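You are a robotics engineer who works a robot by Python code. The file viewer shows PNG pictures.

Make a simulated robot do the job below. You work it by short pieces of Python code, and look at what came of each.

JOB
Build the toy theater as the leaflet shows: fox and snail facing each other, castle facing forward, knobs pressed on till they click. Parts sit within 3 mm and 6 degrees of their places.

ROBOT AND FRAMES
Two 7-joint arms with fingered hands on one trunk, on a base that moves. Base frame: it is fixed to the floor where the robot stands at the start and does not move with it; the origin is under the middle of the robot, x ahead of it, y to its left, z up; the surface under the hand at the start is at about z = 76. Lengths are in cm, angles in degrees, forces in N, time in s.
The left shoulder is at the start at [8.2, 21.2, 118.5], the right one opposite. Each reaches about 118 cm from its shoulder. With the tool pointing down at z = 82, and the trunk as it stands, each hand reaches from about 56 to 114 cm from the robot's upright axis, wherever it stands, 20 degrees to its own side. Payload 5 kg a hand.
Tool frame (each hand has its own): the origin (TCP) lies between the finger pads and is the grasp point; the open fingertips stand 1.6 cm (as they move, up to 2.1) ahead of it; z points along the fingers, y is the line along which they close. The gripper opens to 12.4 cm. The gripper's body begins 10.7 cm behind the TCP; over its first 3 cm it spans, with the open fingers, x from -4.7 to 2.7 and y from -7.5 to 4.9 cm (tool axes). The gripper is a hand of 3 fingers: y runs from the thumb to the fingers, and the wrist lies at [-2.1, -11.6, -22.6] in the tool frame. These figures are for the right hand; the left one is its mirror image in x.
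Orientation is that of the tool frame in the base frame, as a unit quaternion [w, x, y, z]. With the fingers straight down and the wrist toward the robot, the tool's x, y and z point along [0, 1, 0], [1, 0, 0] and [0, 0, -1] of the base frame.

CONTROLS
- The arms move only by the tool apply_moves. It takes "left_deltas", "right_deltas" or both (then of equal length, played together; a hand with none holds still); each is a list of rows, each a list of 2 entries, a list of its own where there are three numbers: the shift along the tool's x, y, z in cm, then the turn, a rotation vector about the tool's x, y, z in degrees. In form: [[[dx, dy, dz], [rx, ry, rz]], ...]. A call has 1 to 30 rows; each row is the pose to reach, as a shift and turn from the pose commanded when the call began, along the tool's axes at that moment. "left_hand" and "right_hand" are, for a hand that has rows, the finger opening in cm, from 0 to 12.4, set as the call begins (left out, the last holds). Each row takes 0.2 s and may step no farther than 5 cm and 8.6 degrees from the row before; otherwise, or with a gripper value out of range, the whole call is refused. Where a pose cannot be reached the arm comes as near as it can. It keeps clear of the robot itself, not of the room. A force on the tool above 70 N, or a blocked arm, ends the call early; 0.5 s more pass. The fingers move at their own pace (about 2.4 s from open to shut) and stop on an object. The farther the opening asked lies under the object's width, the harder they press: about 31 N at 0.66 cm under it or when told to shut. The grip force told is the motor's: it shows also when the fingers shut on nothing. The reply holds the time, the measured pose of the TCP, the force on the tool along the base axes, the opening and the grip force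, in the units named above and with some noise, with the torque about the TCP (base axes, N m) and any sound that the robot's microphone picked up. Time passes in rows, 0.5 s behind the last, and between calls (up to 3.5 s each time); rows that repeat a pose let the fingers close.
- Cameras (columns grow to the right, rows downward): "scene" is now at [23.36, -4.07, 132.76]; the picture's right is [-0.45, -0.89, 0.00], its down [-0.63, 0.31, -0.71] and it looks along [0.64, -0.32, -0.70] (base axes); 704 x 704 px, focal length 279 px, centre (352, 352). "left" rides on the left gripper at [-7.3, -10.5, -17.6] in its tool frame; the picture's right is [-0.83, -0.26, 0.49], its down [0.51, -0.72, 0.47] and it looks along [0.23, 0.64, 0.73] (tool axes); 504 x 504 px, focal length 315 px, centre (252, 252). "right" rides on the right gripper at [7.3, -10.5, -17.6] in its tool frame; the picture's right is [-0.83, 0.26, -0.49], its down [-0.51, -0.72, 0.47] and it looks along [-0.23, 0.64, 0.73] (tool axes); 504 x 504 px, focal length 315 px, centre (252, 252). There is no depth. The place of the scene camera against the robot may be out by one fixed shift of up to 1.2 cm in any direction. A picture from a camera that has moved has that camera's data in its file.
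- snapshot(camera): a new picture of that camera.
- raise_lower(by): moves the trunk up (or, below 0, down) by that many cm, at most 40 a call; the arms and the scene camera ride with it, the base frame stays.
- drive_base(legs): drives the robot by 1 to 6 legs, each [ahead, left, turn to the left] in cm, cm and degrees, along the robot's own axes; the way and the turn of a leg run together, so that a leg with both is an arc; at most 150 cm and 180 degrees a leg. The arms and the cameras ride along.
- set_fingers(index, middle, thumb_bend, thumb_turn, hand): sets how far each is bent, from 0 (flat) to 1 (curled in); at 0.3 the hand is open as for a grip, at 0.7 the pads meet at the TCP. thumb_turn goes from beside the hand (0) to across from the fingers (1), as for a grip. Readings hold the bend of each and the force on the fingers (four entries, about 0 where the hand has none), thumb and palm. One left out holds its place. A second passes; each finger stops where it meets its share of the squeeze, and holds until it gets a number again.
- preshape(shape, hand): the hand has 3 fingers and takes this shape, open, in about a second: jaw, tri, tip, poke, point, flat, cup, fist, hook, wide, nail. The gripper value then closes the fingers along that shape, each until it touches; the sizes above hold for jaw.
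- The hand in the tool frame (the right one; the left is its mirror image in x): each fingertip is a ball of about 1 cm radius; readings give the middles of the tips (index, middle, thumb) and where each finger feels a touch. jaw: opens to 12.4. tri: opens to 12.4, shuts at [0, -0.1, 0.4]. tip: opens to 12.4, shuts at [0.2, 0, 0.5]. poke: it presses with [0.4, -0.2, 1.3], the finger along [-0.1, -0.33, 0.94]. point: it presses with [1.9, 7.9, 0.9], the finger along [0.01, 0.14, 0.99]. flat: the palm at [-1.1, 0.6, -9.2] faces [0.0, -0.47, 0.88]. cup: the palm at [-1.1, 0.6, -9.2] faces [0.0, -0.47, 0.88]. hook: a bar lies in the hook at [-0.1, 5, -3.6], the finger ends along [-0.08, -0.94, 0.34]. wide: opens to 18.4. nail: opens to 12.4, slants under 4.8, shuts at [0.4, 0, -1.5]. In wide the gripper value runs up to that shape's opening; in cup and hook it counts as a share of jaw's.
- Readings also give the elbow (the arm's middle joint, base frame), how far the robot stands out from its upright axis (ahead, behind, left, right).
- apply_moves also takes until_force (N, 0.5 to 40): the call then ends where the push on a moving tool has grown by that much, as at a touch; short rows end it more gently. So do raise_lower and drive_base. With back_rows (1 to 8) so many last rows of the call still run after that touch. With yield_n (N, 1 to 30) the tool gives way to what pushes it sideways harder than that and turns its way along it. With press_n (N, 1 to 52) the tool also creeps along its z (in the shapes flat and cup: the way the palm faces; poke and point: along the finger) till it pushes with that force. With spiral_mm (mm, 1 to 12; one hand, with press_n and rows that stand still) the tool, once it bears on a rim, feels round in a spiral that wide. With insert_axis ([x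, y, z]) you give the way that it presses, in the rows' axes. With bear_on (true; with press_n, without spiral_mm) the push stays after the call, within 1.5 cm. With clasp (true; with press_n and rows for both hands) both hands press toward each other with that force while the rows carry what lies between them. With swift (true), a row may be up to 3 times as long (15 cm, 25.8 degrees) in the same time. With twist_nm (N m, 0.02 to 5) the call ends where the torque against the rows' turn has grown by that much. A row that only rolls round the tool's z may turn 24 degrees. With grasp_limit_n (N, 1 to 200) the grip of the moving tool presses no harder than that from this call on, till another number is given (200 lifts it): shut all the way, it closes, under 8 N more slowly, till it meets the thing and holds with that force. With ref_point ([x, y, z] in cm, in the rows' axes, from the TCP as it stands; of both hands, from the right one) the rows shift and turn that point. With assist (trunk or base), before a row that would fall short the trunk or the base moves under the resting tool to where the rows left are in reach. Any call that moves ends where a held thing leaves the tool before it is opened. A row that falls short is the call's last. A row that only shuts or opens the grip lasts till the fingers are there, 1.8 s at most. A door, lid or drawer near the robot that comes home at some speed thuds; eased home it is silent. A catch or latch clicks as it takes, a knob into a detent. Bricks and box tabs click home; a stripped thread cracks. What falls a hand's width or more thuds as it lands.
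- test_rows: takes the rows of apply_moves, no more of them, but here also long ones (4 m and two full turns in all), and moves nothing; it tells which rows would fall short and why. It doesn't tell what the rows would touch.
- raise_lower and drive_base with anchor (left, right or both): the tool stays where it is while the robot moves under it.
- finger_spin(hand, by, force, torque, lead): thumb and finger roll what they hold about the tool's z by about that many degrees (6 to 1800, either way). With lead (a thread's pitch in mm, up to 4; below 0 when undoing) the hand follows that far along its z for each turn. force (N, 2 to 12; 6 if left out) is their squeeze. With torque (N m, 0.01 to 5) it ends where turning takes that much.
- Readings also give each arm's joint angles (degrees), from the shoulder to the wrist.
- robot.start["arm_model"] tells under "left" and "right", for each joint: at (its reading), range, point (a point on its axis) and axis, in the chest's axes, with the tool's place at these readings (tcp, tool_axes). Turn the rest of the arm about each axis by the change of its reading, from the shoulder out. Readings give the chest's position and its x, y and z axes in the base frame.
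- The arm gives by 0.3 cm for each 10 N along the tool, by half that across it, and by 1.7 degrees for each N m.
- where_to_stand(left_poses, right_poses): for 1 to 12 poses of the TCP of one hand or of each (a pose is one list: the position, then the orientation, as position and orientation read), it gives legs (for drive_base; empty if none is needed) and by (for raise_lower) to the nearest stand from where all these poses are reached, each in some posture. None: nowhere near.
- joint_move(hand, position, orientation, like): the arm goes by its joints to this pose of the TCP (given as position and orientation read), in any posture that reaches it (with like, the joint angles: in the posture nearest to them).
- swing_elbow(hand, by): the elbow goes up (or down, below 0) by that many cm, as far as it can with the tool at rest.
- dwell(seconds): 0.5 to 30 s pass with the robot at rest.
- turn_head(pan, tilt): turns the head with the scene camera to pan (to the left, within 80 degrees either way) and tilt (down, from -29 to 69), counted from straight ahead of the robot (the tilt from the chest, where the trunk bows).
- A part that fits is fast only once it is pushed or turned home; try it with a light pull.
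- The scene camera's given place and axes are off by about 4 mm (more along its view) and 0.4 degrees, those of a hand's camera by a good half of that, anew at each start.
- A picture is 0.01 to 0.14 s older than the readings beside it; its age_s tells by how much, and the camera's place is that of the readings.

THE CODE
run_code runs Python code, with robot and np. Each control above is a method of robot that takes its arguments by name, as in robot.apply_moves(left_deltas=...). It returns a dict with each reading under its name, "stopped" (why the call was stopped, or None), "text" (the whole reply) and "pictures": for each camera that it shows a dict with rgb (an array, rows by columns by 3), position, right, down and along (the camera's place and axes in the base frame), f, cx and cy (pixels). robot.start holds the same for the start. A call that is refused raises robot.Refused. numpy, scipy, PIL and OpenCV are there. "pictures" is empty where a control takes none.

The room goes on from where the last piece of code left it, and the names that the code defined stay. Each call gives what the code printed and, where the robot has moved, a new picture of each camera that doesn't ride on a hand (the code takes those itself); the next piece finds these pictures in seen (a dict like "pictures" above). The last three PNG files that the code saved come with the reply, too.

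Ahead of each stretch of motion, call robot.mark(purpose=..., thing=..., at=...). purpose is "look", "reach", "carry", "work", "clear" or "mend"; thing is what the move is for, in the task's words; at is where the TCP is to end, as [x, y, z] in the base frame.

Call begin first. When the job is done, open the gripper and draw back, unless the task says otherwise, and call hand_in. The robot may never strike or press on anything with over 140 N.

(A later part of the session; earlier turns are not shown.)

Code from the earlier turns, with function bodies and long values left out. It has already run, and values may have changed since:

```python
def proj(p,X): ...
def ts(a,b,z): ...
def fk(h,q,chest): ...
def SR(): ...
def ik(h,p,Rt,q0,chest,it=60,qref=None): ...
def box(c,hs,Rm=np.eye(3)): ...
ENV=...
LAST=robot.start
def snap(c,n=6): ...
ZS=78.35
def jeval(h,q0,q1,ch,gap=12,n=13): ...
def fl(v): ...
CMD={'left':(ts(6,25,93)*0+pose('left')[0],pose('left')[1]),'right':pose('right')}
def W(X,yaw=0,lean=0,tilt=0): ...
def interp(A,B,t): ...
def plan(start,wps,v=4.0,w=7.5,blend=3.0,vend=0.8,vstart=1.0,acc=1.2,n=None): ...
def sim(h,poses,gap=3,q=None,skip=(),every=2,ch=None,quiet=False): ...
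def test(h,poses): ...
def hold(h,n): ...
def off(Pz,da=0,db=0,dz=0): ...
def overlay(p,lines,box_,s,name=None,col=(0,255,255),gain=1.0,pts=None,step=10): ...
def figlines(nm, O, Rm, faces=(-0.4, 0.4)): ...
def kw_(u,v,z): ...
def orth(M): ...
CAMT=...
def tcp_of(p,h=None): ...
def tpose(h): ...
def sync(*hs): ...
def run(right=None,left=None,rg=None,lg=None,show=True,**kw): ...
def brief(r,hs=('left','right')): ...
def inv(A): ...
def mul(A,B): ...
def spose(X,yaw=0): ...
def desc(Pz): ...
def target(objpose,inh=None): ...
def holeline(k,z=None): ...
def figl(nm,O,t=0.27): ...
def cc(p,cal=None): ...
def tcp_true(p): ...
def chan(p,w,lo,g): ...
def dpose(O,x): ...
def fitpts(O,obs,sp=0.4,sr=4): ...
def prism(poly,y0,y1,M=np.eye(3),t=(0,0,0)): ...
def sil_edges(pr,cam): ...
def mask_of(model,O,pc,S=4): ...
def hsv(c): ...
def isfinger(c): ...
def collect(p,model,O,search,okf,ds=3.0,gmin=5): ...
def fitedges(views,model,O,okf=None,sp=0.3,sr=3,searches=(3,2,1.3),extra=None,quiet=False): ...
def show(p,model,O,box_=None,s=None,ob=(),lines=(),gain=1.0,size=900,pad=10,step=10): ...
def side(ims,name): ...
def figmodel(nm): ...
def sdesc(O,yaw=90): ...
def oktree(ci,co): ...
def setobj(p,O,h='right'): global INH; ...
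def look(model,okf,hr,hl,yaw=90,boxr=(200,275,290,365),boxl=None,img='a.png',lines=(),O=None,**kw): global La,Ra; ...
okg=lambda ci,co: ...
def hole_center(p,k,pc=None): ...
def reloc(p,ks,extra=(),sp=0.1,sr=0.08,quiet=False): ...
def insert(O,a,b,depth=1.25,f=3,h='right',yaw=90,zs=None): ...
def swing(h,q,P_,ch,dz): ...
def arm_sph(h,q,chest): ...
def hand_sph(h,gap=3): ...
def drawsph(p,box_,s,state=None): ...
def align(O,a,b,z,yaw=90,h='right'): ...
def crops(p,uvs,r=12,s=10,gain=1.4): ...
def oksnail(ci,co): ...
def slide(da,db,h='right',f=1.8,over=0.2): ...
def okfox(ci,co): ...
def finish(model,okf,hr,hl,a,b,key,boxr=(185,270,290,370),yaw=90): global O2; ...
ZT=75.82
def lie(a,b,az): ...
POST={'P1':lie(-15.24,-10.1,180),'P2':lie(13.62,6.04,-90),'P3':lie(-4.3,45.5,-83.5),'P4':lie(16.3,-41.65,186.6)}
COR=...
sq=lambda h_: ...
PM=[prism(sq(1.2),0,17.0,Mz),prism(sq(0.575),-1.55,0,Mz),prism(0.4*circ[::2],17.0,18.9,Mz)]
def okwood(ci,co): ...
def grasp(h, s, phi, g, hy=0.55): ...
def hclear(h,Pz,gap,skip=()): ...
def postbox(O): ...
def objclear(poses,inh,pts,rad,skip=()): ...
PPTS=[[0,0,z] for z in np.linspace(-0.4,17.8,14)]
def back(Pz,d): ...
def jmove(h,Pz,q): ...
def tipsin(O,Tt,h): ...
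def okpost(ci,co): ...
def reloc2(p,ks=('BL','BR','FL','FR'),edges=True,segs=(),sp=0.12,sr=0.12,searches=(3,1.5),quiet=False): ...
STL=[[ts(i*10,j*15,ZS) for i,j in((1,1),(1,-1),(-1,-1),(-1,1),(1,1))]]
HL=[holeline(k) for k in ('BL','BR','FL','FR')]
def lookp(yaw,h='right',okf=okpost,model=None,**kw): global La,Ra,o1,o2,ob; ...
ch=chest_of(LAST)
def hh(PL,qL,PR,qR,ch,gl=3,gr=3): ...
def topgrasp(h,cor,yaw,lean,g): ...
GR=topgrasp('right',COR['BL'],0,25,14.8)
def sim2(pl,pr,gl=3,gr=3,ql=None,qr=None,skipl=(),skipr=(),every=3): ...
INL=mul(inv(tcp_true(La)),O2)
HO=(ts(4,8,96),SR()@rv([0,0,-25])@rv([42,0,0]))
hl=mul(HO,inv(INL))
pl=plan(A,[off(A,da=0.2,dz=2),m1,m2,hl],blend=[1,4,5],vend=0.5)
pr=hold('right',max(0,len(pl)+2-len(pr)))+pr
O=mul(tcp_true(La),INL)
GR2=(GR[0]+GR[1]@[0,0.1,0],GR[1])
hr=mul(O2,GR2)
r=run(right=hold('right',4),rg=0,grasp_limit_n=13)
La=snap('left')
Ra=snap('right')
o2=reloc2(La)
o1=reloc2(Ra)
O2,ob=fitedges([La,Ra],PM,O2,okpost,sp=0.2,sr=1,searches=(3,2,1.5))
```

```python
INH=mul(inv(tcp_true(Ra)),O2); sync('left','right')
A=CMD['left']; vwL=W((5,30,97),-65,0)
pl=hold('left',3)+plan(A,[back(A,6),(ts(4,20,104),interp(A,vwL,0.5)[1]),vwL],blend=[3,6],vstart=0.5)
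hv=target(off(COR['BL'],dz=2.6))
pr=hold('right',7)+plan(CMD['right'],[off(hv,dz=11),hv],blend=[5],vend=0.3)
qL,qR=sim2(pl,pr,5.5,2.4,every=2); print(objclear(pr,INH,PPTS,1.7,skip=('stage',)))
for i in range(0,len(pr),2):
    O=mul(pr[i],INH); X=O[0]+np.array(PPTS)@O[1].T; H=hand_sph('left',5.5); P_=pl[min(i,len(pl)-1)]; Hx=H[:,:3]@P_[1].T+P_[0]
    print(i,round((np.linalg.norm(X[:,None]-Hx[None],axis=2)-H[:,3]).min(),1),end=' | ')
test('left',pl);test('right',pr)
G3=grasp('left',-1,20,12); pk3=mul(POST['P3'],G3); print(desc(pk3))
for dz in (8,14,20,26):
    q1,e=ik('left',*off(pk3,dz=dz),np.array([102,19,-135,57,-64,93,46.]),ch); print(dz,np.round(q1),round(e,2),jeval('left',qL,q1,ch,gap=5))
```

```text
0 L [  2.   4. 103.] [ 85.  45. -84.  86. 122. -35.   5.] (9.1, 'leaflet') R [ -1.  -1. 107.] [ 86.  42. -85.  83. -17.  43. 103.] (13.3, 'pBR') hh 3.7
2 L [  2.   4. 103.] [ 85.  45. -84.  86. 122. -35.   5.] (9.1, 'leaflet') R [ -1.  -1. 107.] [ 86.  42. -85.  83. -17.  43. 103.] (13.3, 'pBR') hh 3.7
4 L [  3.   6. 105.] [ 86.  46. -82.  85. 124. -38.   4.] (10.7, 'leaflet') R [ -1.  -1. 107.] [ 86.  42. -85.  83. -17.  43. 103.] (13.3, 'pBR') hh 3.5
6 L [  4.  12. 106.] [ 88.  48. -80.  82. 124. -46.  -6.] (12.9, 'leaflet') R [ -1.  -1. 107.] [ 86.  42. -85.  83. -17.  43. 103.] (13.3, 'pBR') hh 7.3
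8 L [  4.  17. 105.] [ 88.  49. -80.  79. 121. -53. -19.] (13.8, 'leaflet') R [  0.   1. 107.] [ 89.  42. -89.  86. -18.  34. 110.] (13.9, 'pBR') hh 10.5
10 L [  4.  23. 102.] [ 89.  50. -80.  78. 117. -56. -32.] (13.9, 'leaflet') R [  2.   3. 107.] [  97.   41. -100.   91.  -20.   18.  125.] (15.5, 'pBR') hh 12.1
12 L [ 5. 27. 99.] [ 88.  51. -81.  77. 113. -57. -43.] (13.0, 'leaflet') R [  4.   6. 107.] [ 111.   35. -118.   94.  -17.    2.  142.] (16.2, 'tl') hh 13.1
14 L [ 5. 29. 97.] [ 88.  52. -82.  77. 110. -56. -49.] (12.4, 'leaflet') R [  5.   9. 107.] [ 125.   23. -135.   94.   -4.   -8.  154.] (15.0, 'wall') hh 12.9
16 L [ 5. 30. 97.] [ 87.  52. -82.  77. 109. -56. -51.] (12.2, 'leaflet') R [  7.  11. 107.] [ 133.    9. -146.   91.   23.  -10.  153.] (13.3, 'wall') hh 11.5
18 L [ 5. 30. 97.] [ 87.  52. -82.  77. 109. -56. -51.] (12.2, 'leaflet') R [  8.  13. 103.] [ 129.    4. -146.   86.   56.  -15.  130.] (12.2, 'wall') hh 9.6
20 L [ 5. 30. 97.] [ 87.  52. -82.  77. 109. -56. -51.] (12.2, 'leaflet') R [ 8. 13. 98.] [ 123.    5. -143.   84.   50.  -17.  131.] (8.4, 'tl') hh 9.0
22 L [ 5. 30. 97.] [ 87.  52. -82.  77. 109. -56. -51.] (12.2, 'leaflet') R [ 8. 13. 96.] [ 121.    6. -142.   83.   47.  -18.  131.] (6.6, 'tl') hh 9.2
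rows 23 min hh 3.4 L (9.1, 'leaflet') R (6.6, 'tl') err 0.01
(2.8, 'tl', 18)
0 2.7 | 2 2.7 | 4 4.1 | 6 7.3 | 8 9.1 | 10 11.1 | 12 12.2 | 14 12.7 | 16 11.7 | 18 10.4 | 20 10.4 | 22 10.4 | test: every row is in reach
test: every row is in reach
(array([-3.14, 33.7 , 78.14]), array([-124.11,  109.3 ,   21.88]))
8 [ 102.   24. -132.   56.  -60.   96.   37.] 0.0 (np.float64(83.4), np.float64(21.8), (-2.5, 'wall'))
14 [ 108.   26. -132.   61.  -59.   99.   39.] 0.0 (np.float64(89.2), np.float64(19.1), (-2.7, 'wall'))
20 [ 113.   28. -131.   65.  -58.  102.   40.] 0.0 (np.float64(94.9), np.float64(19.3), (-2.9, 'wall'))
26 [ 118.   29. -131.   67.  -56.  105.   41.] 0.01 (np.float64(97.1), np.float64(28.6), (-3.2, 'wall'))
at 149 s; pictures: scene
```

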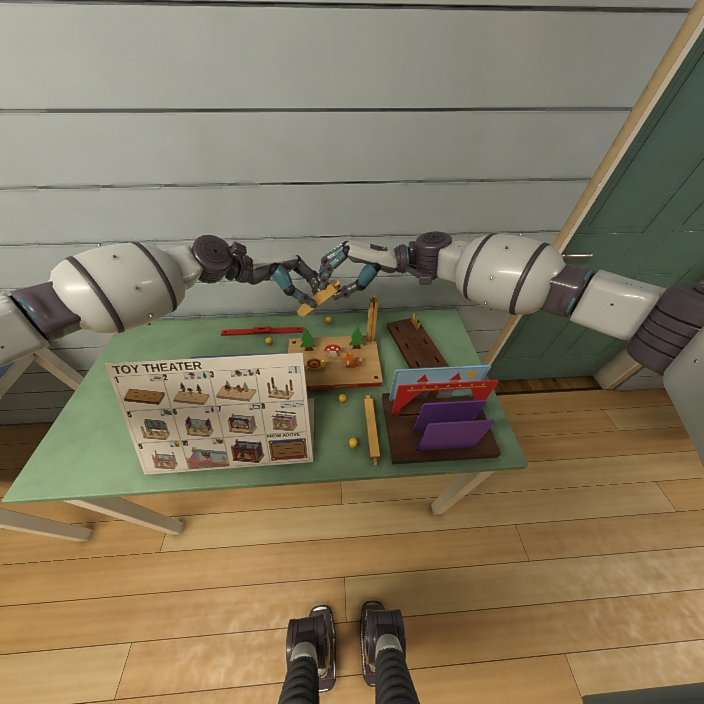

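```python
Opost=mul(CMD['right'],INH); XP=Opost[0]+np.array(PPTS)@Opost[1].T; qRn=np.array(LAST['right_joint angles'])
def jfull(h,q0,q1,qo,gap=5.5,n=17,pts=None):
    o='right' if h=='left' else 'left'; m=[];mp=99
    for t in np.linspace(0,1,n):
        q=np.array(q0)+(np.array(q1)-q0)*t; m.append(hh(None,q,None,qo,ch,gap,3) if h=='left' else hh(None,qo,None,q,ch,3,gap))
        if pts is not None:
            p,Rm,_,_=fk(h,q,ch); H=hand_sph(h,gap); mp=min(mp,(np.linalg.norm(pts[:,None]-(H[:,:3]@Rm.T+p)[None],axis=2)-H[:,3]).min())
    return jeval(h,q0,q1,ch,gap=gap,n=n),'hh',min(m),'post',round(mp,1)
def flip(q):
    q=np.array(q,float); q[4]+= -180 if q[4]>0 else 180; q[5]*=-1; q[6]+= 180 if q[6]<0 else -180; return q
for ret in (off(back(A,8),da=-2,db=6),off(back(A,8),da=-6,db=10,dz=2)):
    q0=sim('left',plan(A,[back(A,6),ret]),gap=5.5,quiet=True)
    for X,yw,ln in (((5,30,97),-65,0),((2,32,99),-65,0),((0,32,101),-80,0),((2,32,101),-65,-20),((-2,32,103),-100,0)):
        V=W(X,yw,ln); qa,e=ik('left',*V,q0,ch); q1,e=ik('left',*V,np.array([88,50,-85,77,-71,56,125.]),ch)
        print(X,yw,ln,np.round(q1),round(e,2),jfull('left',q0,q1,qRn,pts=XP))
```

```text
sim left 6 rows hand (12.6, 'tl', 0) arm (9.9, 'leaflet', 0) err 0.0 margin 36 q [ 86.  53. -79.  84. 128. -46.  -2.]
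(5, 30, 97) -65 0 [ 89.  52. -84.  77. -69.  55. 129.] 0.0 ((np.float64(97.0), np.float64(20.6), (0.6, 'wall')), 'hh', 9.8, 'post', np.float64(10.8))
(2, 32, 99) -65 0 [ 89.  57. -84.  82. -69.  56. 130.] 0.0 ((np.float64(99.0), np.float64(20.5), (1.8, 'wall')), 'hh', 9.8, 'post', np.float64(10.8))
(0, 32, 101) -80 0 [ 90.  56. -82.  81. -64.  66. 115.] 0.01 ((np.float64(101.0), np.float64(22.0), (1.4, 'wall')), 'hh', 9.8, 'post', np.float64(10.8))
(2, 32, 101) -65 -20 [ 90.  49. -83.  65. -55.  75. 129.] 0.0 ((np.float64(101.0), np.float64(24.9), (-1.6, 'wall')), 'hh', 9.8, 'post', np.float64(10.8))
(-2, 32, 103) -100 0 [ 91.  54. -81.  77. -60.  80.  99.] 0.0 ((np.float64(103.0), np.float64(23.7), (1.0, 'wall')), 'hh', 9.8, 'post', np.float64(10.8))
sim left 8 rows hand (12.5, 'tl', 0) arm (9.8, 'leaflet', 0) err 0.01 margin 34 q [ 86.  59. -78.  91. 130. -47.  -2.]
(5, 30, 97) -65 0 [ 89.  52. -84.  77. -69.  55. 129.] 0.0 ((np.float64(97.0), np.float64(21.2), (2.7, 'wall')), 'hh', 13.0, 'post', np.float64(13.5))
(2, 32, 99) -65 0 [ 89.  57. -84.  82. -69.  56. 130.] 0.0 ((np.float64(99.0), np.float64(20.9), (4.2, 'wall')), 'hh', 13.0, 'post', np.float64(14.8))
(0, 32, 101) -80 0 [ 90.  56. -82.  81. -64.  66. 115.] 0.01 ((np.float64(101.0), np.float64(22.5), (3.8, 'wall')), 'hh', 13.0, 'post', np.float64(14.8))
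(2, 32, 101) -65 -20 [ 90.  49. -83.  65. -55.  75. 129.] 0.0 ((np.float64(101.0), np.float64(25.5), (0.7, 'wall')), 'hh', 13.0, 'post', np.float64(14.8))
(-2, 32, 103) -100 0 [ 91.  54. -81.  77. -60.  80.  99.] 0.0 ((np.float64(103.0), np.float64(24.3), (3.3, 'wall')), 'hh', 13.0, 'post', np.float64(14.8))
at 149 s; pictures: none, as the robot has not moved
```

```python
def camof(h,P_):
    o,M=CAMT[h]; Rc=P_[1]@M.T; return dict(position=P_[0]+P_[1]@o,right=Rc[:,0],down=Rc[:,1],along=Rc[:,2],f=315,cx=252,cy=252)
res=[]
for X0,y0,l0,t0 in (((3,17,110),-25,-40,20),((3,18,110),-25,-30,25),((3,20,110),-30,-25,25),((4,20,109),-30,-20,20),((2,20,110),-30,-25,-25),((2,20,110),-30,-40,-25)):
    S=W(X0,y0,l0,t0); pl=plan(A,[back(A,6),S]); q0=sim('left',pl,gap=5.5,quiet=True); print(X0,y0,l0,t0,SR().T@S[1][:,2],len(pl))
print(SR().T@A[1][:,2], SR().T@W((0,0,0),-25,-40,0)[1][:,2], SR().T@W((0,0,0),-25,40,0)[1][:,2])
```

```text
sim left 7 rows hand (12.6, 'tl', 0) arm (9.9, 'leaflet', 0) err 0.0 margin 39 q [ 97.  44. -85.  70. 125. -70.  -0.]
(3, 17, 110) -25 -40 20 [-0.57 -0.4  -0.72] 7
sim left 9 rows hand (12.4, 'tl', 0) arm (9.8, 'leaflet', 0) err 0.0 margin 40 q [102.  42. -90.  70. 118. -74.   2.]
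(3, 18, 110) -25 -30 25 [-0.57 -0.23 -0.78] 9
sim left 9 rows hand (12.5, 'tl', 0) arm (9.9, 'leaflet', 0) err 0.0 margin 39 q [103.  41. -91.  70. 115. -76.  -2.]
(3, 20, 110) -30 -25 25 [-0.56 -0.12 -0.82] 9
sim left 9 rows hand (12.5, 'tl', 0) arm (9.9, 'leaflet', 0) err 0.0 margin 40 q [104.  43. -93.  75. 110. -70.   0.]
(4, 20, 109) -30 -20 20 [-0.46 -0.11 -0.88] 9
sim left 9 rows hand (12.5, 'tl', 0) arm (9.8, 'leaflet', 0) err 0.01 margin 40 q [ 94.  65. -90. 104.  93. -17.  17.]
(2, 20, 110) -30 -25 -25 [ 0.17 -0.54 -0.82] 9
sim left 8 rows hand (12.5, 'tl', 0) arm (9.8, 'leaflet', 0) err 0.0 margin 40 q [ 82.  64. -78.  99. 121. -20.  -1.]
(2, 20, 110) -30 -40 -25 [ 0.07 -0.72 -0.69] 8
[-0.32 -0.67 -0.67] [-0.27 -0.58 -0.77] [ 0.27  0.58 -0.77]
at 149 s; pictures: none, as the robot has not moved
```

```python
hv=target(off(COR['BL'],dz=2.6)); fin=target(COR['BL'])
qRf=sim('right',plan(CMD['right'],[off(hv,dz=11),fin]),quiet=True)
for X0 in ((2,21,110),(0,23,110)):
  S=W(X0,-30,-28,-27); pl=plan(A,[back(A,6),S]); q0=sim('left',pl,gap=5.5,quiet=True)
  for X,yw,ln,tl in (((5,30,99),-65,0,0),((4,28,100),-65,0,-12),((3,28,101),-75,5,-15),((4,28,100),-60,10,-10)):
        V=W(X,yw,ln,tl); q1,e=ik('left',*V,np.array([88,55,-85,80,-71,46,125.]),ch); c=camof('left',V)
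        print(X,yw,ln,tl,np.round(q1),round(e,2),jfull('left',q0,q1,qRn,pts=XP),'BL',proj(c,ts(8.2,13.2,ZS)).round(),proj(c,ts(8.2,13.2,ZS+17)).round(),'FL',proj(c,ts(-8.2,13.2,ZS)).round(),'hh fin',hh(V,q1,fin,qRf,ch,5.5,5))
```

```text
sim right 17 rows hand (4.2, 'tl', 16) arm (11.8, 'leaflet', 16) err 0.01 margin 1 q [ 117.    7. -140.   82.   45.  -20.  130.]
sim left 9 rows hand (12.4, 'tl', 0) arm (9.8, 'leaflet', 0) err 0.0 margin 40 q [ 90.  66. -88. 103. 101. -15.  11.]
(5, 30, 99) -65 0 0 [ 91.  53. -86.  77. -68.  56. 129.] 0.0 ((np.float64(99.0), np.float64(11.3), (11.0, 'wall')), 'hh', 13.4, 'post', np.float64(13.4)) BL [314. 252.] [259. 176.] FL [445. 231.] hh fin 10.9
(4, 28, 100) -65 0 -12 [ 86.  56. -80.  81. -59.  49. 122.] 0.0 ((np.float64(100.0), np.float64(10.6), (11.4, 'wall')), 'hh', 14.9, 'post', np.float64(14.3)) BL [329. 301.] [269. 222.] FL [465. 284.] hh fin 9.8
(3, 28, 101) -75 5 -15 [ 84.  57. -77.  81. -54.  54. 107.] 0.0 ((np.float64(101.0), np.float64(11.1), (11.5, 'wall')), 'hh', 15.0, 'post', np.float64(14.9)) BL [326. 317.] [254. 246.] FL [448. 277.] hh fin 10.1
(4, 28, 100) -60 10 -10 [ 88.  60. -85.  91. -74.  38. 134.] 0.01 ((np.float64(100.0), np.float64(7.9), (10.8, 'leaflet')), 'hh', 13.7, 'post', np.float64(13.6)) BL [356. 276.] [280. 205.] FL [506. 251.] hh fin 9.6
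sim left 9 rows hand (12.5, 'tl', 0) arm (9.8, 'leaflet', 0) err 0.0 margin 39 q [ 88.  69. -85. 105. 104. -15.   7.]
(5, 30, 99) -65 0 0 [ 91.  53. -86.  77. -68.  56. 129.] 0.0 ((np.float64(99.0), np.float64(12.6), (11.9, 'wall')), 'hh', 13.9, 'post', np.float64(13.6)) BL [314. 252.] [259. 176.] FL [445. 231.] hh fin 10.9
(4, 28, 100) -65 0 -12 [ 86.  56. -80.  81. -59.  49. 122.] 0.0 ((np.float64(100.0), np.float64(11.8), (11.9, 'leaflet')), 'hh', 15.3, 'post', np.float64(14.4)) BL [329. 301.] [269. 222.] FL [465. 284.] hh fin 9.8
(3, 28, 101) -75 5 -15 [ 84.  57. -77.  81. -54.  54. 107.] 0.0 ((np.float64(101.0), np.float64(12.3), (11.9, 'leaflet')), 'hh', 15.5, 'post', np.float64(15.1)) BL [326. 317.] [254. 246.] FL [448. 277.] hh fin 10.1
(4, 28, 100) -60 10 -10 [ 88.  60. -85.  91. -74.  38. 134.] 0.01 ((np.float64(100.0), np.float64(9.0), (10.8, 'leaflet')), 'hh', 14.2, 'post', np.float64(13.8)) BL [356. 276.] [280. 205.] FL [506. 251.] hh fin 9.6
at 149 s; pictures: none, as the robot has not moved
```

```python
S=W((2,21,110),-30,-28,-27); V=W((4,28,99),-68,0,-8)
robot.mark(purpose='clear',thing='post',at=fl(S[0]))
r=run(left=hold('left',3)+plan(A,[back(A,6),S],vstart=0.5),lg=5.0); brief(r,('right',))
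q0=np.array(r['left_joint angles']); q1,e=ik('left',*V,np.array([88,55,-85,80,-65,50,122.]),ch); print(q1,jfull('left',q0,q1,np.array(r['right_joint angles']),pts=XP))
La=snap('left');Ra=snap('right');o2=reloc2(La);o1=reloc2(Ra)
O=mul(tcp_true(Ra),INH)
O2,ob=fitedges([La,Ra],PM,O,okpost,sp=0.2,sr=2,searches=(4,2,1.5)); print(desc(O2)); print(tipsin(O2,tcp_true(Ra),'right'))
side([show(La,PM,O2,(150,150,504,504),2,ob+o2,step=50),show(Ra,PM,O2,(180,220,350,450),3,ob+o1,step=50,gain=1.3)],'b.png')
```

```text
left at [  2.09  20.63 110.14] err [ 0.09 -0.37  0.14] rot [-0.34  0.12  0.2 ]
t 153.0 stopped: None
  left F [-0.62  0.34  0.6 ] T [ 0.   -0.01  0.01] gap 4.82 grip 0.0 [0.0, 0.1, 0.0, 0.0, 0.1, 0.0] tips [[-0.8, 3.51, 0.44], [1.55, 3.59, 0.5], [-0.02, -3.63, 0.39]] touch None
     q [90.8, 65.5, -88.1, 103.1, 99.5, -14.5, 12.3] [(15.6, 'leaflet'), (15.1, 'leaflet')]
t 153.0 stopped: None
  right F [-0.3   0.33 -0.2 ] T [-0.02 -0.02 -0.02] gap 1.73 grip 13.1 [8.3, 4.0, 0.0, 0.0, 12.9, 0.1] tips [[0.86, 1.85, 0.53], [-1.55, 1.66, 0.4], [0.03, -2.09, 0.32]] touch [[0.94, 1.1, 0.56], [-1.52, 0.91, 0.54], [0.09, -1.28, 0.42]]
     q [85.8, 42.2, -85.2, 83.4, -16.9, 42.8, 102.8] [(13.3, 'pBR'), (15.4, 'pBR')]
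[ 87.95  54.39 -83.11  79.18 -60.48  52.43 121.23] ((np.float64(99.0), np.float64(10.3), (11.2, 'wall')), 'hh', 13.8, 'post', np.float64(13.3))
reloc2 left n 50 holes 8 [-0.03  0.08 -0.09] [ 0.13  0.05 -0.02] rms 0.04
reloc2 right n 35 holes 13 [-0.08 -0.12  0.02] [-0.06  0.02  0.04] rms 0.14
fit n [113, 38] rms px 0.26 moved [ 0.04 -0.31  0.01 -0.93 -0.   -2.3 ] sd [0.01 0.02 0.01 0.07 0.06 0.65]
(array([ 4.04,  7.81, 95.8 ]), array([ 39.76, -10.78, -25.14]))
[[-1.16  1.97 15.07]
 [ 1.08  1.9  14.15]
 [-0.13 -1.92 14.88]]
at 153 s; pictures: scene, b.png
```

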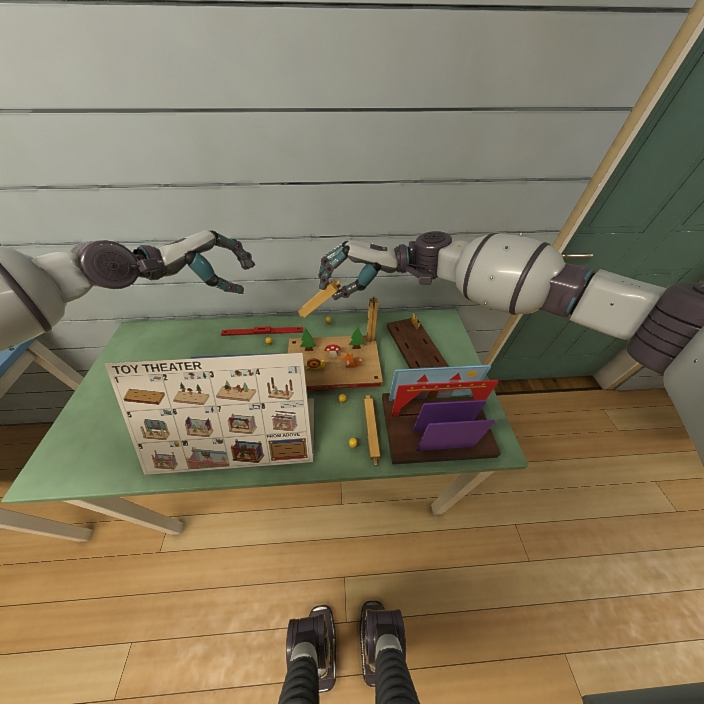

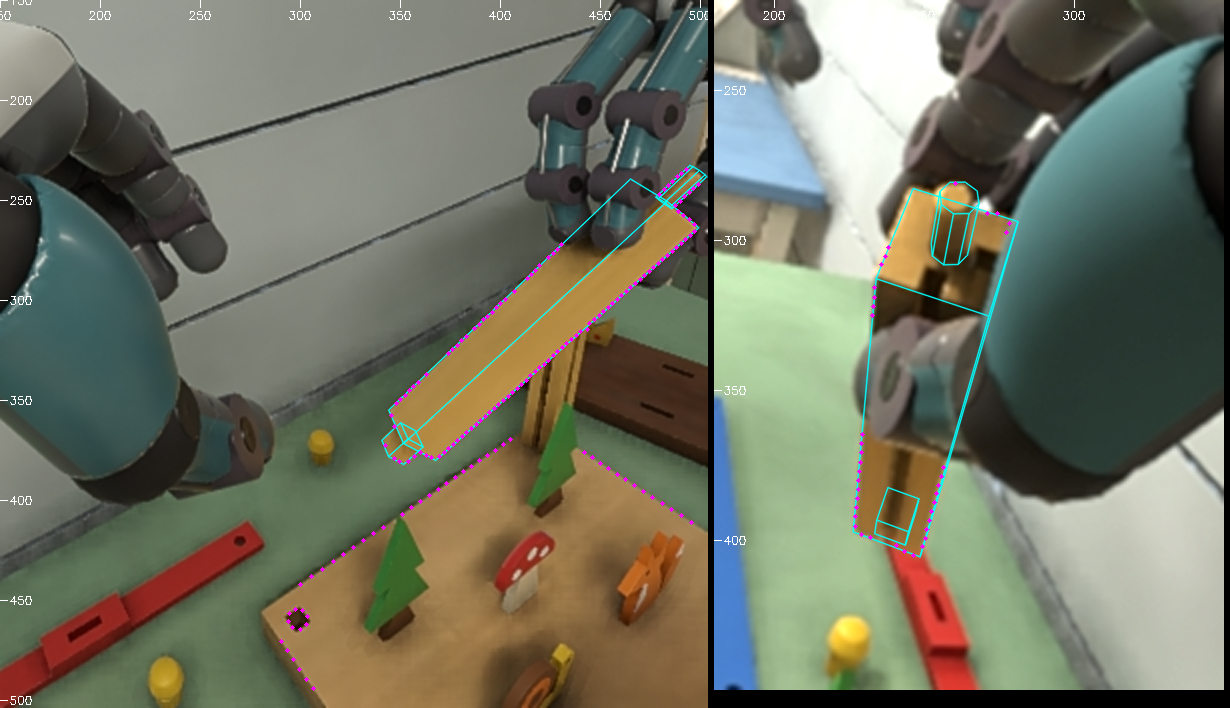

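```python
INH=mul(inv(tcp_true(Ra)),O2)
robot.mark(purpose='reach',thing='post',at=fl(V[0]))
r=jmove('left',V,q1)
sync('right'); hv=target(off(COR['BL'],dz=2.4))
pr=plan(CMD['right'],[off(hv,dz=11),hv],blend=[5],vend=0.3)
qL,qR=sim2([CMD['left']],pr,5,2.4,every=0); oc=objclear(pr,INH,PPTS,1.7,skip=('stage',)); print(oc)
if oc[0]>1.5 and not r['stopped']:
    robot.mark(purpose='carry',thing='post',at=fl(target(COR['BL'])[0]))
    r=run(right=pr)
    O2=lookp(-90,sp=0.3,sr=2,searches=(4,2.5,1.5))
    side([show(La,PM,O2,None,4,ob+o2,lines=HL+STL,pad=25),show(Ra,PM,O2,(180,270,320,450),5,ob+o1,lines=HL+STL,gain=1.2)],'b.png')
```

```text
left at [ 3.89 28.08 98.98] err [-0.11  0.08 -0.02] 0.12
t 158.1 stopped: None
  left F [-0.29 -0.08 -0.3 ] T [-0.    0.01 -0.02] gap 4.82 grip 0.0 [0.0, 0.0, 0.0, 0.1, 0.1, 0.0] tips [[-0.8, 3.51, 0.44], [1.55, 3.59, 0.5], [-0.02, -3.63, 0.39]] touch None
     q [88.0, 54.5, -82.9, 79.3, -60.4, 52.5, 121.3] [(13.6, 'leaflet'), (12.3, 'leaflet')]
rows 16 min hh 7.7 L (12.3, 'leaflet') R (6.3, 'tl') err 0.01
(2.8, 'tl', 10)
right at [ 8.38 13.28 96.27] err [0.01 0.01 0.02] rot [ 0.12  0.01 -0.24]
t 161.8 stopped: None
  right F [-0.4   1.03 -1.1 ] T [ 0.02  0.02 -0.02] gap 1.81 grip 12.8 [8.7, 3.6, 0.0, 0.1, 12.6, 0.0] tips [[0.82, 1.81, 0.53], [-1.52, 1.75, 0.48], [-0.05, -2.08, 0.23]] touch [[0.77, 1.14, 0.5], [-1.49, 1.01, 0.52], [0.0, -1.4, 0.4]]
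     q [114.5, 12.2, -130.6, 83.2, 50.7, -24.3, 114.6] [(6.4, 'tl'), (12.8, 'leaflet')]
reloc2 right n 18 holes 3 [-0.03 -0.01 -0.02] [-0.01  0.02  0.02] rms 0.14
reloc2 left n 99 holes 23 [0.03 0.02 0.03] [ 0.01 -0.07 -0.03] rms 0.09
expected (array([ 8.16, 13.23, 81.08]), array([ 0.11,  0.03, -0.23]))
fit n [31, 75] rms px 0.27 moved [-0.    0.19  0.04  0.77 -0.27  0.89] sd [0.01 0.01 0.02 0.07 0.07 0.59]
measured (array([ 8.35, 13.24, 81.11]), array([-0.16, -0.74,  0.66])) tip [ 8.37 13.23 79.56]
at 162 s; pictures: scene, b.png
```

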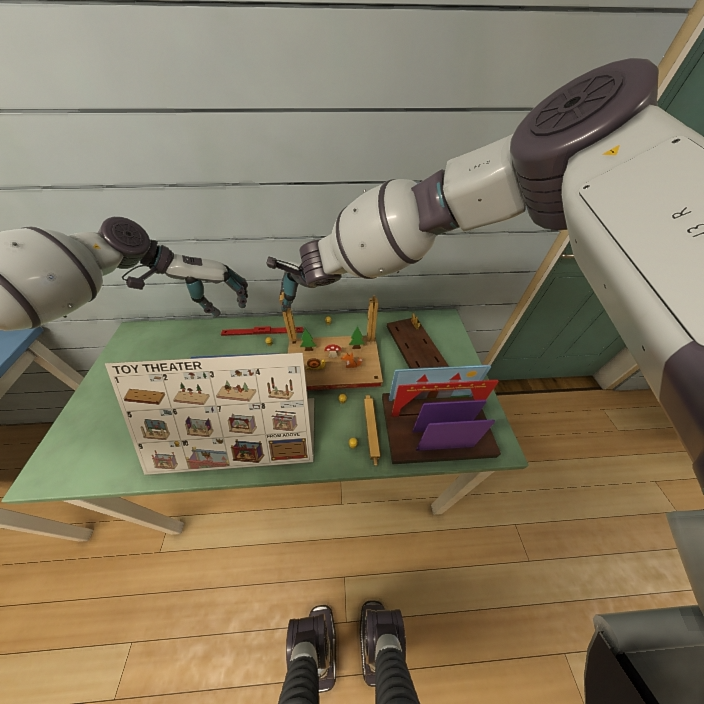

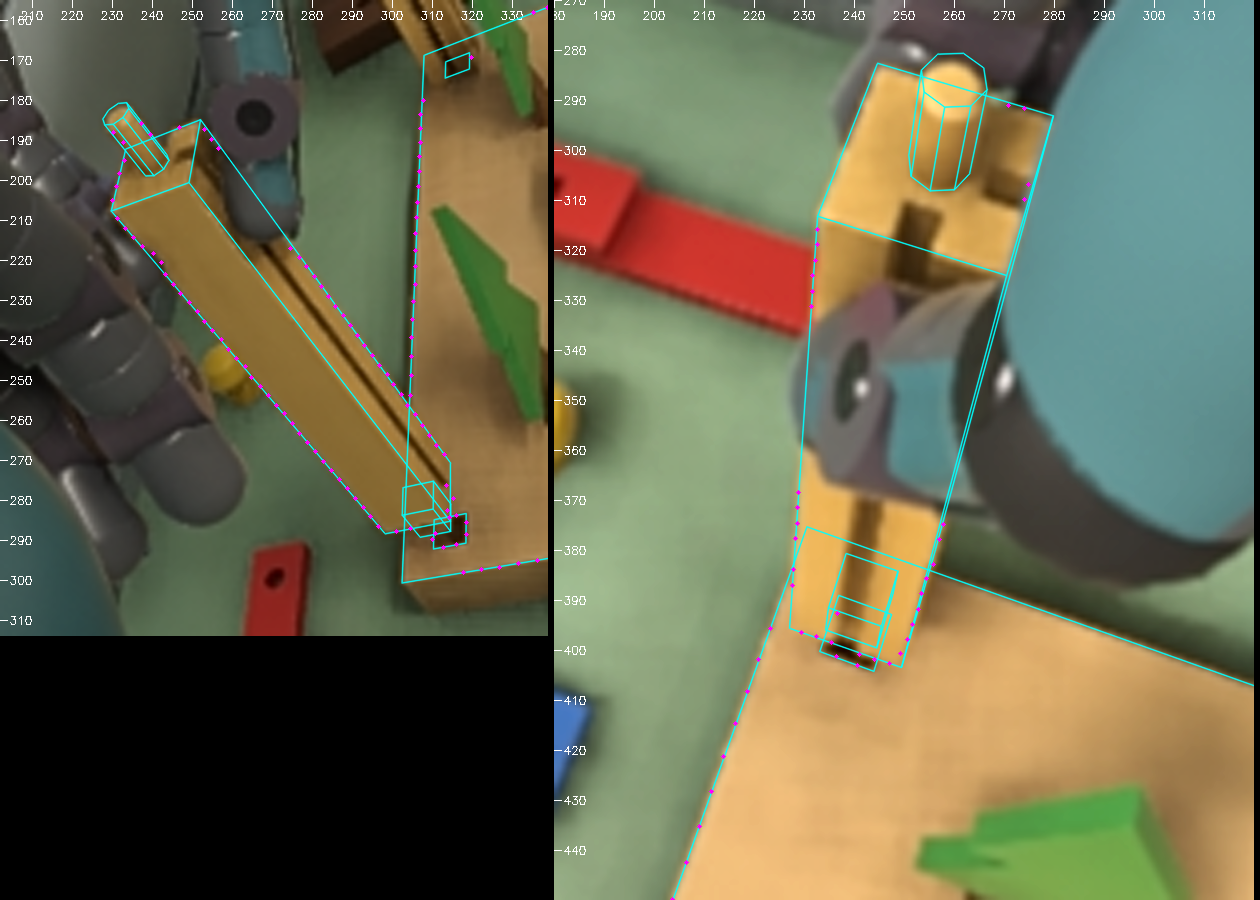

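```python
setobj(Ra,O2)
r=insert(O2,8.2,13.2,depth=1.55,f=3,yaw=-90)
O2=lookp(-90,sp=0.3,sr=2,searches=(4,2.5,1.5))
side([show(La,PM,O2,None,4,ob+o2,lines=HL+STL,pad=25),show(Ra,PM,O2,(180,270,320,450),4,ob+o1,lines=HL+STL,gain=1.2)],'b.png')
```

```text
right at [ 8.64 13.19 95.53] err [0.25 0.   2.07] rot [-0.09 -0.09 -0.05]
t 163.7 stopped: stopped in row 7 (right hand): the force on the tool changed by as much as was asked; the commanded pose now lies on the row's line, as far along as the tool got
  * stopped in row 7 (right hand) the force on the tool changed by as much as was asked; the commanded pose now lies on the row's line, as far along as the tool got
  right F [-1.08 -0.21  1.4 ] T [ 0.01 -0.02 -0.02] gap 1.74 grip 13.2 [9.8, 3.1, 0.1, 0.0, 13.2, 0.1] tips [[0.82, 1.81, 0.53], [-1.59, 1.76, 0.54], [0.0, -2.17, 0.35]] touch [[0.82, 1.12, 0.47], [-1.48, 0.97, 0.47], [0.05, -1.43, 0.44]]
     q [110.4, 14.7, -124.5, 82.3, 52.6, -27.9, 107.7] [(5.9, 'tl'), (12.7, 'leaflet')]
reloc2 right n 15 holes 1 [-0.05 -0.05 -0.01] [-0.03  0.04 -0.06] rms 0.12
reloc2 left n 92 holes 17 [ 0.08 -0.01 -0.04] [ 0.06 -0.07  0.04] rms 0.09
expected (array([ 8.4 , 13.1 , 80.38]), array([-0.11, -0.05, -0.11]))
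fit n [38, 71] rms px 0.23 moved [-0.27 -0.07 -0.07 -0.38  0.8   0.54] sd [0.02 0.01 0.02 0.06 0.07 0.65]
measured (array([ 8.33, 13.37, 80.31]), array([0.69, 0.33, 0.43])) tip [ 8.32 13.38 78.76]
at 164 s; pictures: scene, b.png
```

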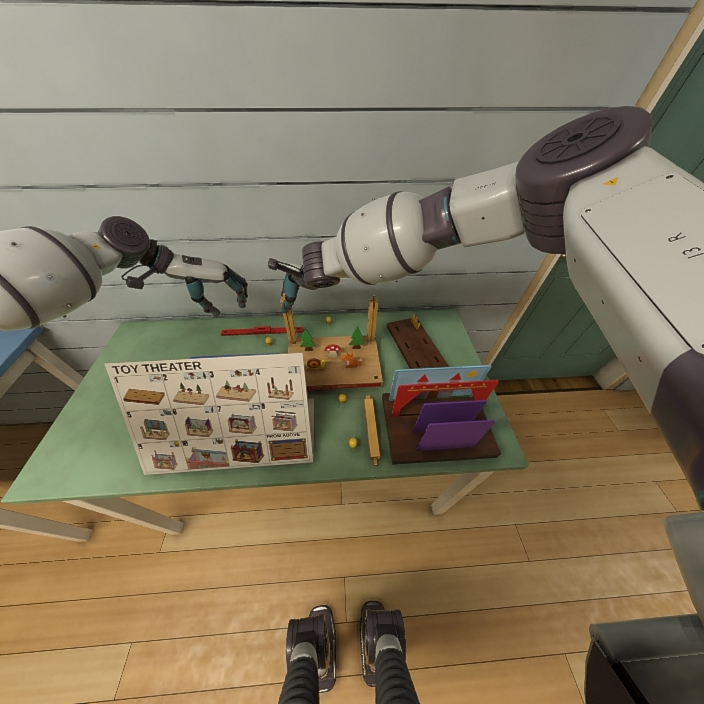

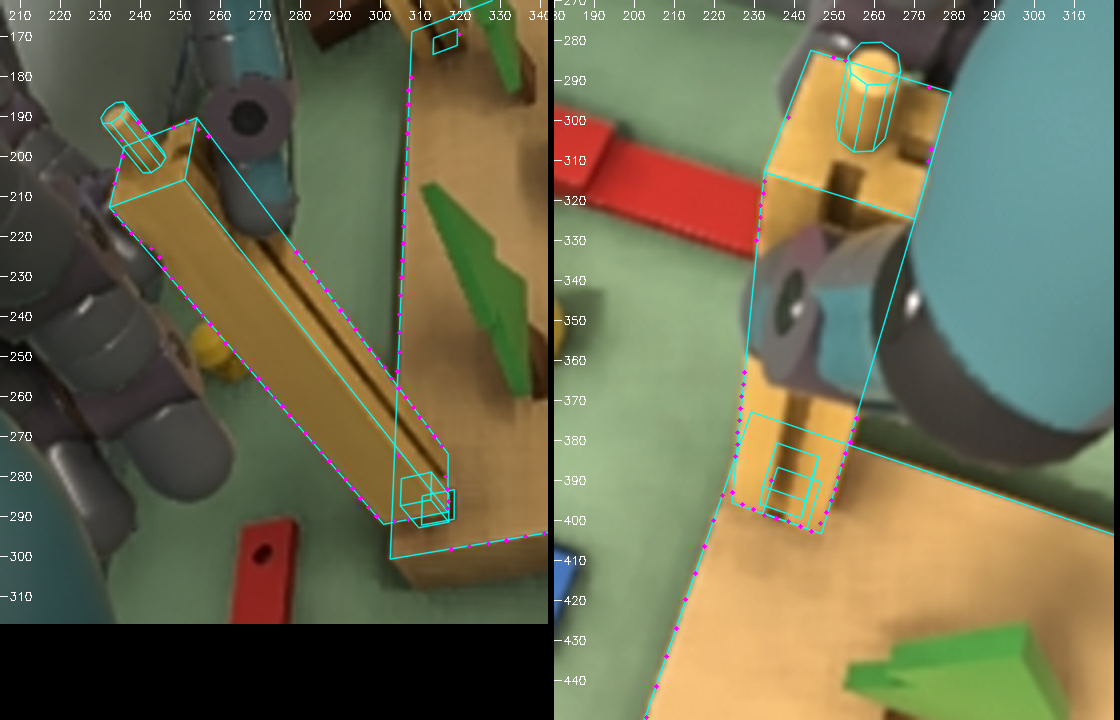

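```python
setobj(Ra,O2); A=CMD['right']
r=run(right=[off(A,-0.02,-0.03,0.12),off(A,-0.1,-0.12,0.17),off(A,-0.13,-0.15,0.15)])
O2=lookp(-90,sp=0.3,sr=2,searches=(3,2,1.5))
```

```text
right at [ 8.3  13.01 95.74] err [-0.14  0.04  0.08] rot [-0.    0.03 -0.07]
t 164.7 stopped: None
  right F [ 0.72 -0.31 -0.8 ] T [-0.01  0.02  0.03] gap 1.73 grip 12.8 [9.5, 3.0, 0.0, 0.0, 13.2, 0.0] tips [[0.82, 1.81, 0.53], [-1.59, 1.76, 0.54], [0.0, -2.17, 0.35]] touch [[0.89, 1.13, 0.54], [-1.53, 0.99, 0.49], [0.08, -1.45, 0.43]]
     q [110.5, 15.1, -124.3, 83.0, 52.2, -28.2, 108.0] [(5.9, 'tl'), (12.7, 'leaflet')]
reloc2 right n 18 holes 1 [-0.02 -0.07 -0.02] [-0.05  0.01  0.02] rms 0.16
reloc2 left n 92 holes 19 [ 0.07 -0.01 -0.05] [ 0.05 -0.09  0.04] rms 0.08
expected (array([ 8.02, 13.16, 80.52]), array([0.64, 0.37, 0.38]))
fit n [34, 70] rms px 0.27 moved [ 0.03  0.03  0.01  0.21 -0.12  0.2 ] sd [0.02 0.01 0.03 0.07 0.07 0.71]
measured (array([ 8.05, 13.14, 80.52]), array([0.52, 0.16, 0.58])) tip [ 8.05 13.15 78.97]
at 165 s; pictures: scene
```

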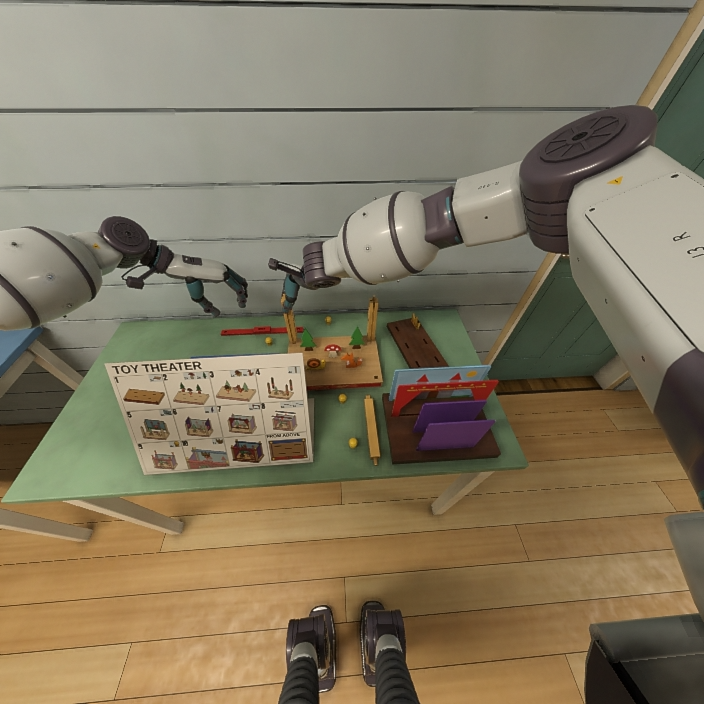

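```python
setobj(Ra,O2); A=CMD['right']
zl=[0.1,0.22,0.34,0.46,0.6,0.8,1.1,1.5,1.9,2.2]
r=run(right=[off(A,0.0,0.03,-z) for z in zl],until_force=3)
O2=lookp(-90,sp=0.3,sr=2,searches=(3,2,1.5))
side([show(La,PM,O2,None,4,ob+o2,lines=HL+STL,pad=25),show(Ra,PM,O2,(180,270,320,450),4,ob+o1,lines=HL+STL,gain=1.2)],'b.png')
```

```text
right at [ 8.35 13.13 93.94] err [0.07 0.17 0.43] rot [0.12 0.09 0.03]
t 167.4 stopped: stopped in row 10 (right hand): the force on the tool changed by as much as was asked; the commanded pose now lies on the row's line, as far along as the tool got
  * stopped in row 10 (right hand) the force on the tool changed by as much as was asked; the commanded pose now lies on the row's line, as far along as the tool got
  right F [-0.18  0.26  0.5 ] T [-0.02  0.03 -0.03] gap 1.81 grip 13.1 [9.0, 3.2, 0.0, 0.0, 12.9, 0.0] tips [[0.82, 1.81, 0.53], [-1.53, 1.75, 0.54], [0.03, -2.06, 0.25]] touch [[0.78, 1.09, 0.5], [-1.63, 1.01, 0.51], [0.01, -1.4, 0.4]]
     q [108.5, 14.8, -123.6, 81.6, 50.8, -28.2, 107.8] [(4.6, 'tl'), (11.7, 'leaflet')]
reloc2 right n 20 holes 1 [ 0.05 -0.02  0.01] [-0.02 -0.04  0.04] rms 0.15
reloc2 left n 91 holes 18 [ 0.08 -0.01 -0.05] [ 0.05 -0.08  0.06] rms 0.08
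expected (array([ 8.17, 13.35, 78.76]), array([0.62, 0.21, 0.65]))
fit n [38, 67] rms px 0.25 moved [ 0.13  0.07 -0.05  0.02 -0.41  0.43] sd [0.02 0.02 0.02 0.08 0.06 0.66]
measured (array([ 8.24, 13.22, 78.71]), array([0.21, 0.19, 1.08])) tip [ 8.23 13.22 77.16]
at 167 s; pictures: scene, b.png
```

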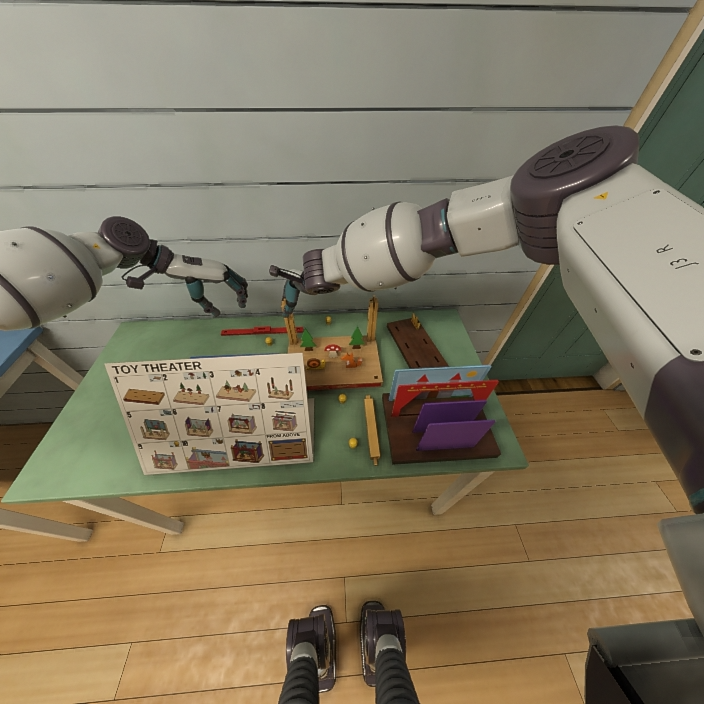

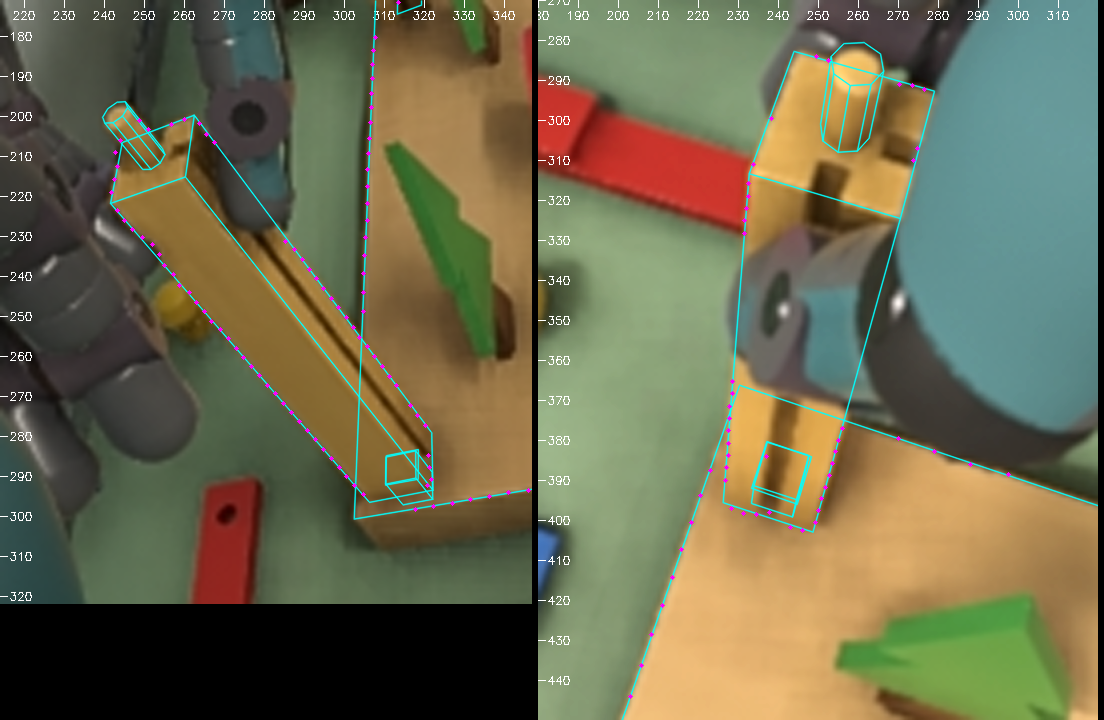

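```python
ENV['pBL']=postbox(COR['BL']); sync('left','right')
ENV['blue']=box([4,33,ZT+0.3],[1.3,14.7,0.3]); ENV['redb']=box([16.3,25.5,ZT+0.5],[1.3,14.7,0.6])
G3=grasp('left',-1,17,12.5,0.5); pk3=mul(POST['P3'],G3)
pl=plan(CMD['left'],[(ts(0,33,95),interp(CMD['left'],pk3,0.7)[1]),off(pk3,dz=7),pk3],blend=[5,4])
qL=sim('left',pl,gap=4.5,every=3,skip=('table','P3'))
fin3=mul(COR['FL'],G3); print(desc(fin3))
pl2=plan(pk3,[off(pk3,dz=5),(ts(-4,27,93),interp(pk3,fin3,0.5)[1]),off(fin3,dz=6),fin3],blend=[3,5,3])
qL2=sim('left',pl2,gap=2.4,q=qL,every=2,skip=('table','P3')); print(objclear(pl2[1:],inv(G3),PPTS,1.7,skip=('stage','P3','table')))
G1=grasp('right',-1,17,15,0.5); pk1=mul(POST['P1'],G1); fin1=mul(COR['FR'],G1)
A=CMD['right']; VR=W((-12,-4,101),70,0)
pr=plan(A,[off(A,dz=7),VR,off(pk1,dz=20),pk1],blend=[4,5,5])
qR=sim('right',pr,gap=3.4,every=3,skip=('table','P1','pBL'))
```

```text
0 [ 3.73 28.23 98.95] [ 87.  54. -82.  78. -60.  56. 119.] 0.0 [(8.8, 'pBL'), (12.4, 'leaflet')]
    3 [ 2.74 29.5  97.9 ] [ 88.  48. -82.  68. -58.  73. 102.] 0.0 [(9.5, 'pBL'), (12.6, 'leaflet')]
    6 [ 1.6  30.95 96.7 ] [ 90.  42. -84.  59. -60.  90.  85.] 0.0 [(11.4, 'pBL'), (12.4, 'wall')]
    9 [ 0.47 32.4  95.5 ] [ 92.  36. -88.  53. -65. 102.  68.] 0.0 [(12.6, 'leaflet'), (9.8, 'wall')]
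    12 [-1.23 33.09 91.06] [ 91.  33. -94.  53. -74. 108.  52.] 0.0 [(9.1, 'lrib'), (9.7, 'wall')]
    15 [-3.03 33.23 83.47] [  88.   29. -100.   54.  -83.  106.   39.] 0.0 [(6.1, 'blue'), (6.8, 'leaflet')]
    18 [-3.08 33.24 78.08] [  85.   26. -101.   47.  -84.  103.   35.] 0.0 [(1.8, 'blue'), (3.9, 'leaflet')]
sim left 19 rows hand (1.8, 'blue', 18) arm (3.9, 'leaflet', 18) err 0.0 margin 7 q [  85.   26. -101.   47.  -84.  103.   35.]
(array([-8.3 , 14.26, 90.98]), array([ 81.61, -81.61,  60.39]))
    0 [-3.08 33.24 79.67] [  86.   27. -101.   49.  -84.  104.   36.] 0.0 [(3.6, 'blue'), (4.9, 'leaflet')]
    2 [-3.24 32.16 84.8 ] [ 88.  32. -97.  57. -80. 105.  36.] 0.0 [(7.0, 'lrib'), (7.4, 'leaflet')]
    4 [-3.54 30.1  88.07] [ 88.  37. -92.  61. -73. 104.  29.] 0.0 [(6.9, 'lrib'), (8.7, 'leaflet')]
    6 [-3.85 28.03 91.32] [ 87.  40. -86.  63. -65. 104.  22.] 0.0 [(7.1, 'lrib'), (9.2, 'leaflet')]
    8 [-4.7  24.92 93.63] [ 84.  42. -81.  65. -57. 103.  15.] 0.0 [(6.2, 'leaflet'), (8.2, 'leaflet')]
    10 [-6.11 20.74 94.95] [ 80.  43. -77.  67. -49. 102.   8.] 0.0 [(4.8, 'leaflet'), (5.5, 'leaflet')]
    12 [-7.51 16.59 96.25] [ 75.  43. -72.  68. -41. 101.   1.] 0.0 [(3.5, 'leaflet'), (2.2, 'leaflet')]
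    14 [-8.3  14.26 93.98] [ 71.  40. -71.  65. -38. 101.  -6.] 0.0 [(3.8, 'lrib'), (-1.7, 'leaflet')]
    16 [-8.3  14.26 90.98] [ 70.  39. -71.  62. -40. 101.  -9.] 0.0 [(2.3, 'lrib'), (-3.5, 'leaflet')]
sim left 17 rows hand (2.3, 'lrib', 16) arm (-3.5, 'leaflet', 16) err 0.0 margin 10 q [ 70.  39. -71.  62. -40. 101.  -9.]
(3.5, 'lstand', 15)
    0 [ 8.35 13.13 95.46] [ 110.   15. -124.   83.   52.  -28.  107.] 0.0 [(5.5, 'tl'), (12.5, 'leaflet')]
    3 [  5.    10.31 100.95] [ 119.   19. -128.   91.   58.  -23.   95.] 0.0 [(10.3, 'tl'), (17.0, 'leaflet')]
    6 [ -1.06   5.21 100.97] [ 127.   21. -139.   99.   61.  -10.   78.] 0.0 [(10.3, 'tl'), (19.4, 'leaflet')]
    9 [ -7.13   0.1  100.99] [ 130.   27. -141.  106.   98.   -9.   18.] 0.0 [(9.8, 'leaflet'), (22.3, 'leaflet')]
    12 [-15.01  -4.9  100.48] [ 130.   37. -138.  117.   95.  -16.   -4.] 0.01 [(5.1, 'leaflet'), (25.3, 'leaflet')]
    15 [-25.86  -8.37  98.69] [ 128.   48. -139.  134.   54.  -20.   14.] 0.01 [(7.2, 'red'), (23.1, 'pur1')]
    18 [-30.76  -9.91  89.98] [ 110.   54. -135.  136.   32.  -25.   15.] 0.0 [(6.3, 'pur1'), (14.9, 'pur1')]
    21 [-30.76  -9.91  80.74] [  96.   53. -130.  128.   21.  -23.   17.] 0.0 [(1.7, 'kD'), (6.4, 'pur1')]
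    23 [-30.76  -9.91  77.87] [  91.   52. -128.  125.   18.  -23.   18.] 0.0 [(-0.1, 'kD'), (3.9, 'pur1')]
sim right 24 rows hand (-0.1, 'kD', 23) arm (3.9, 'pur1', 23) err 0.01 margin 1 q [  91.   52. -128.  125.   18.  -23.   18.]
at 167 s; pictures: none, as the robot has not moved
```

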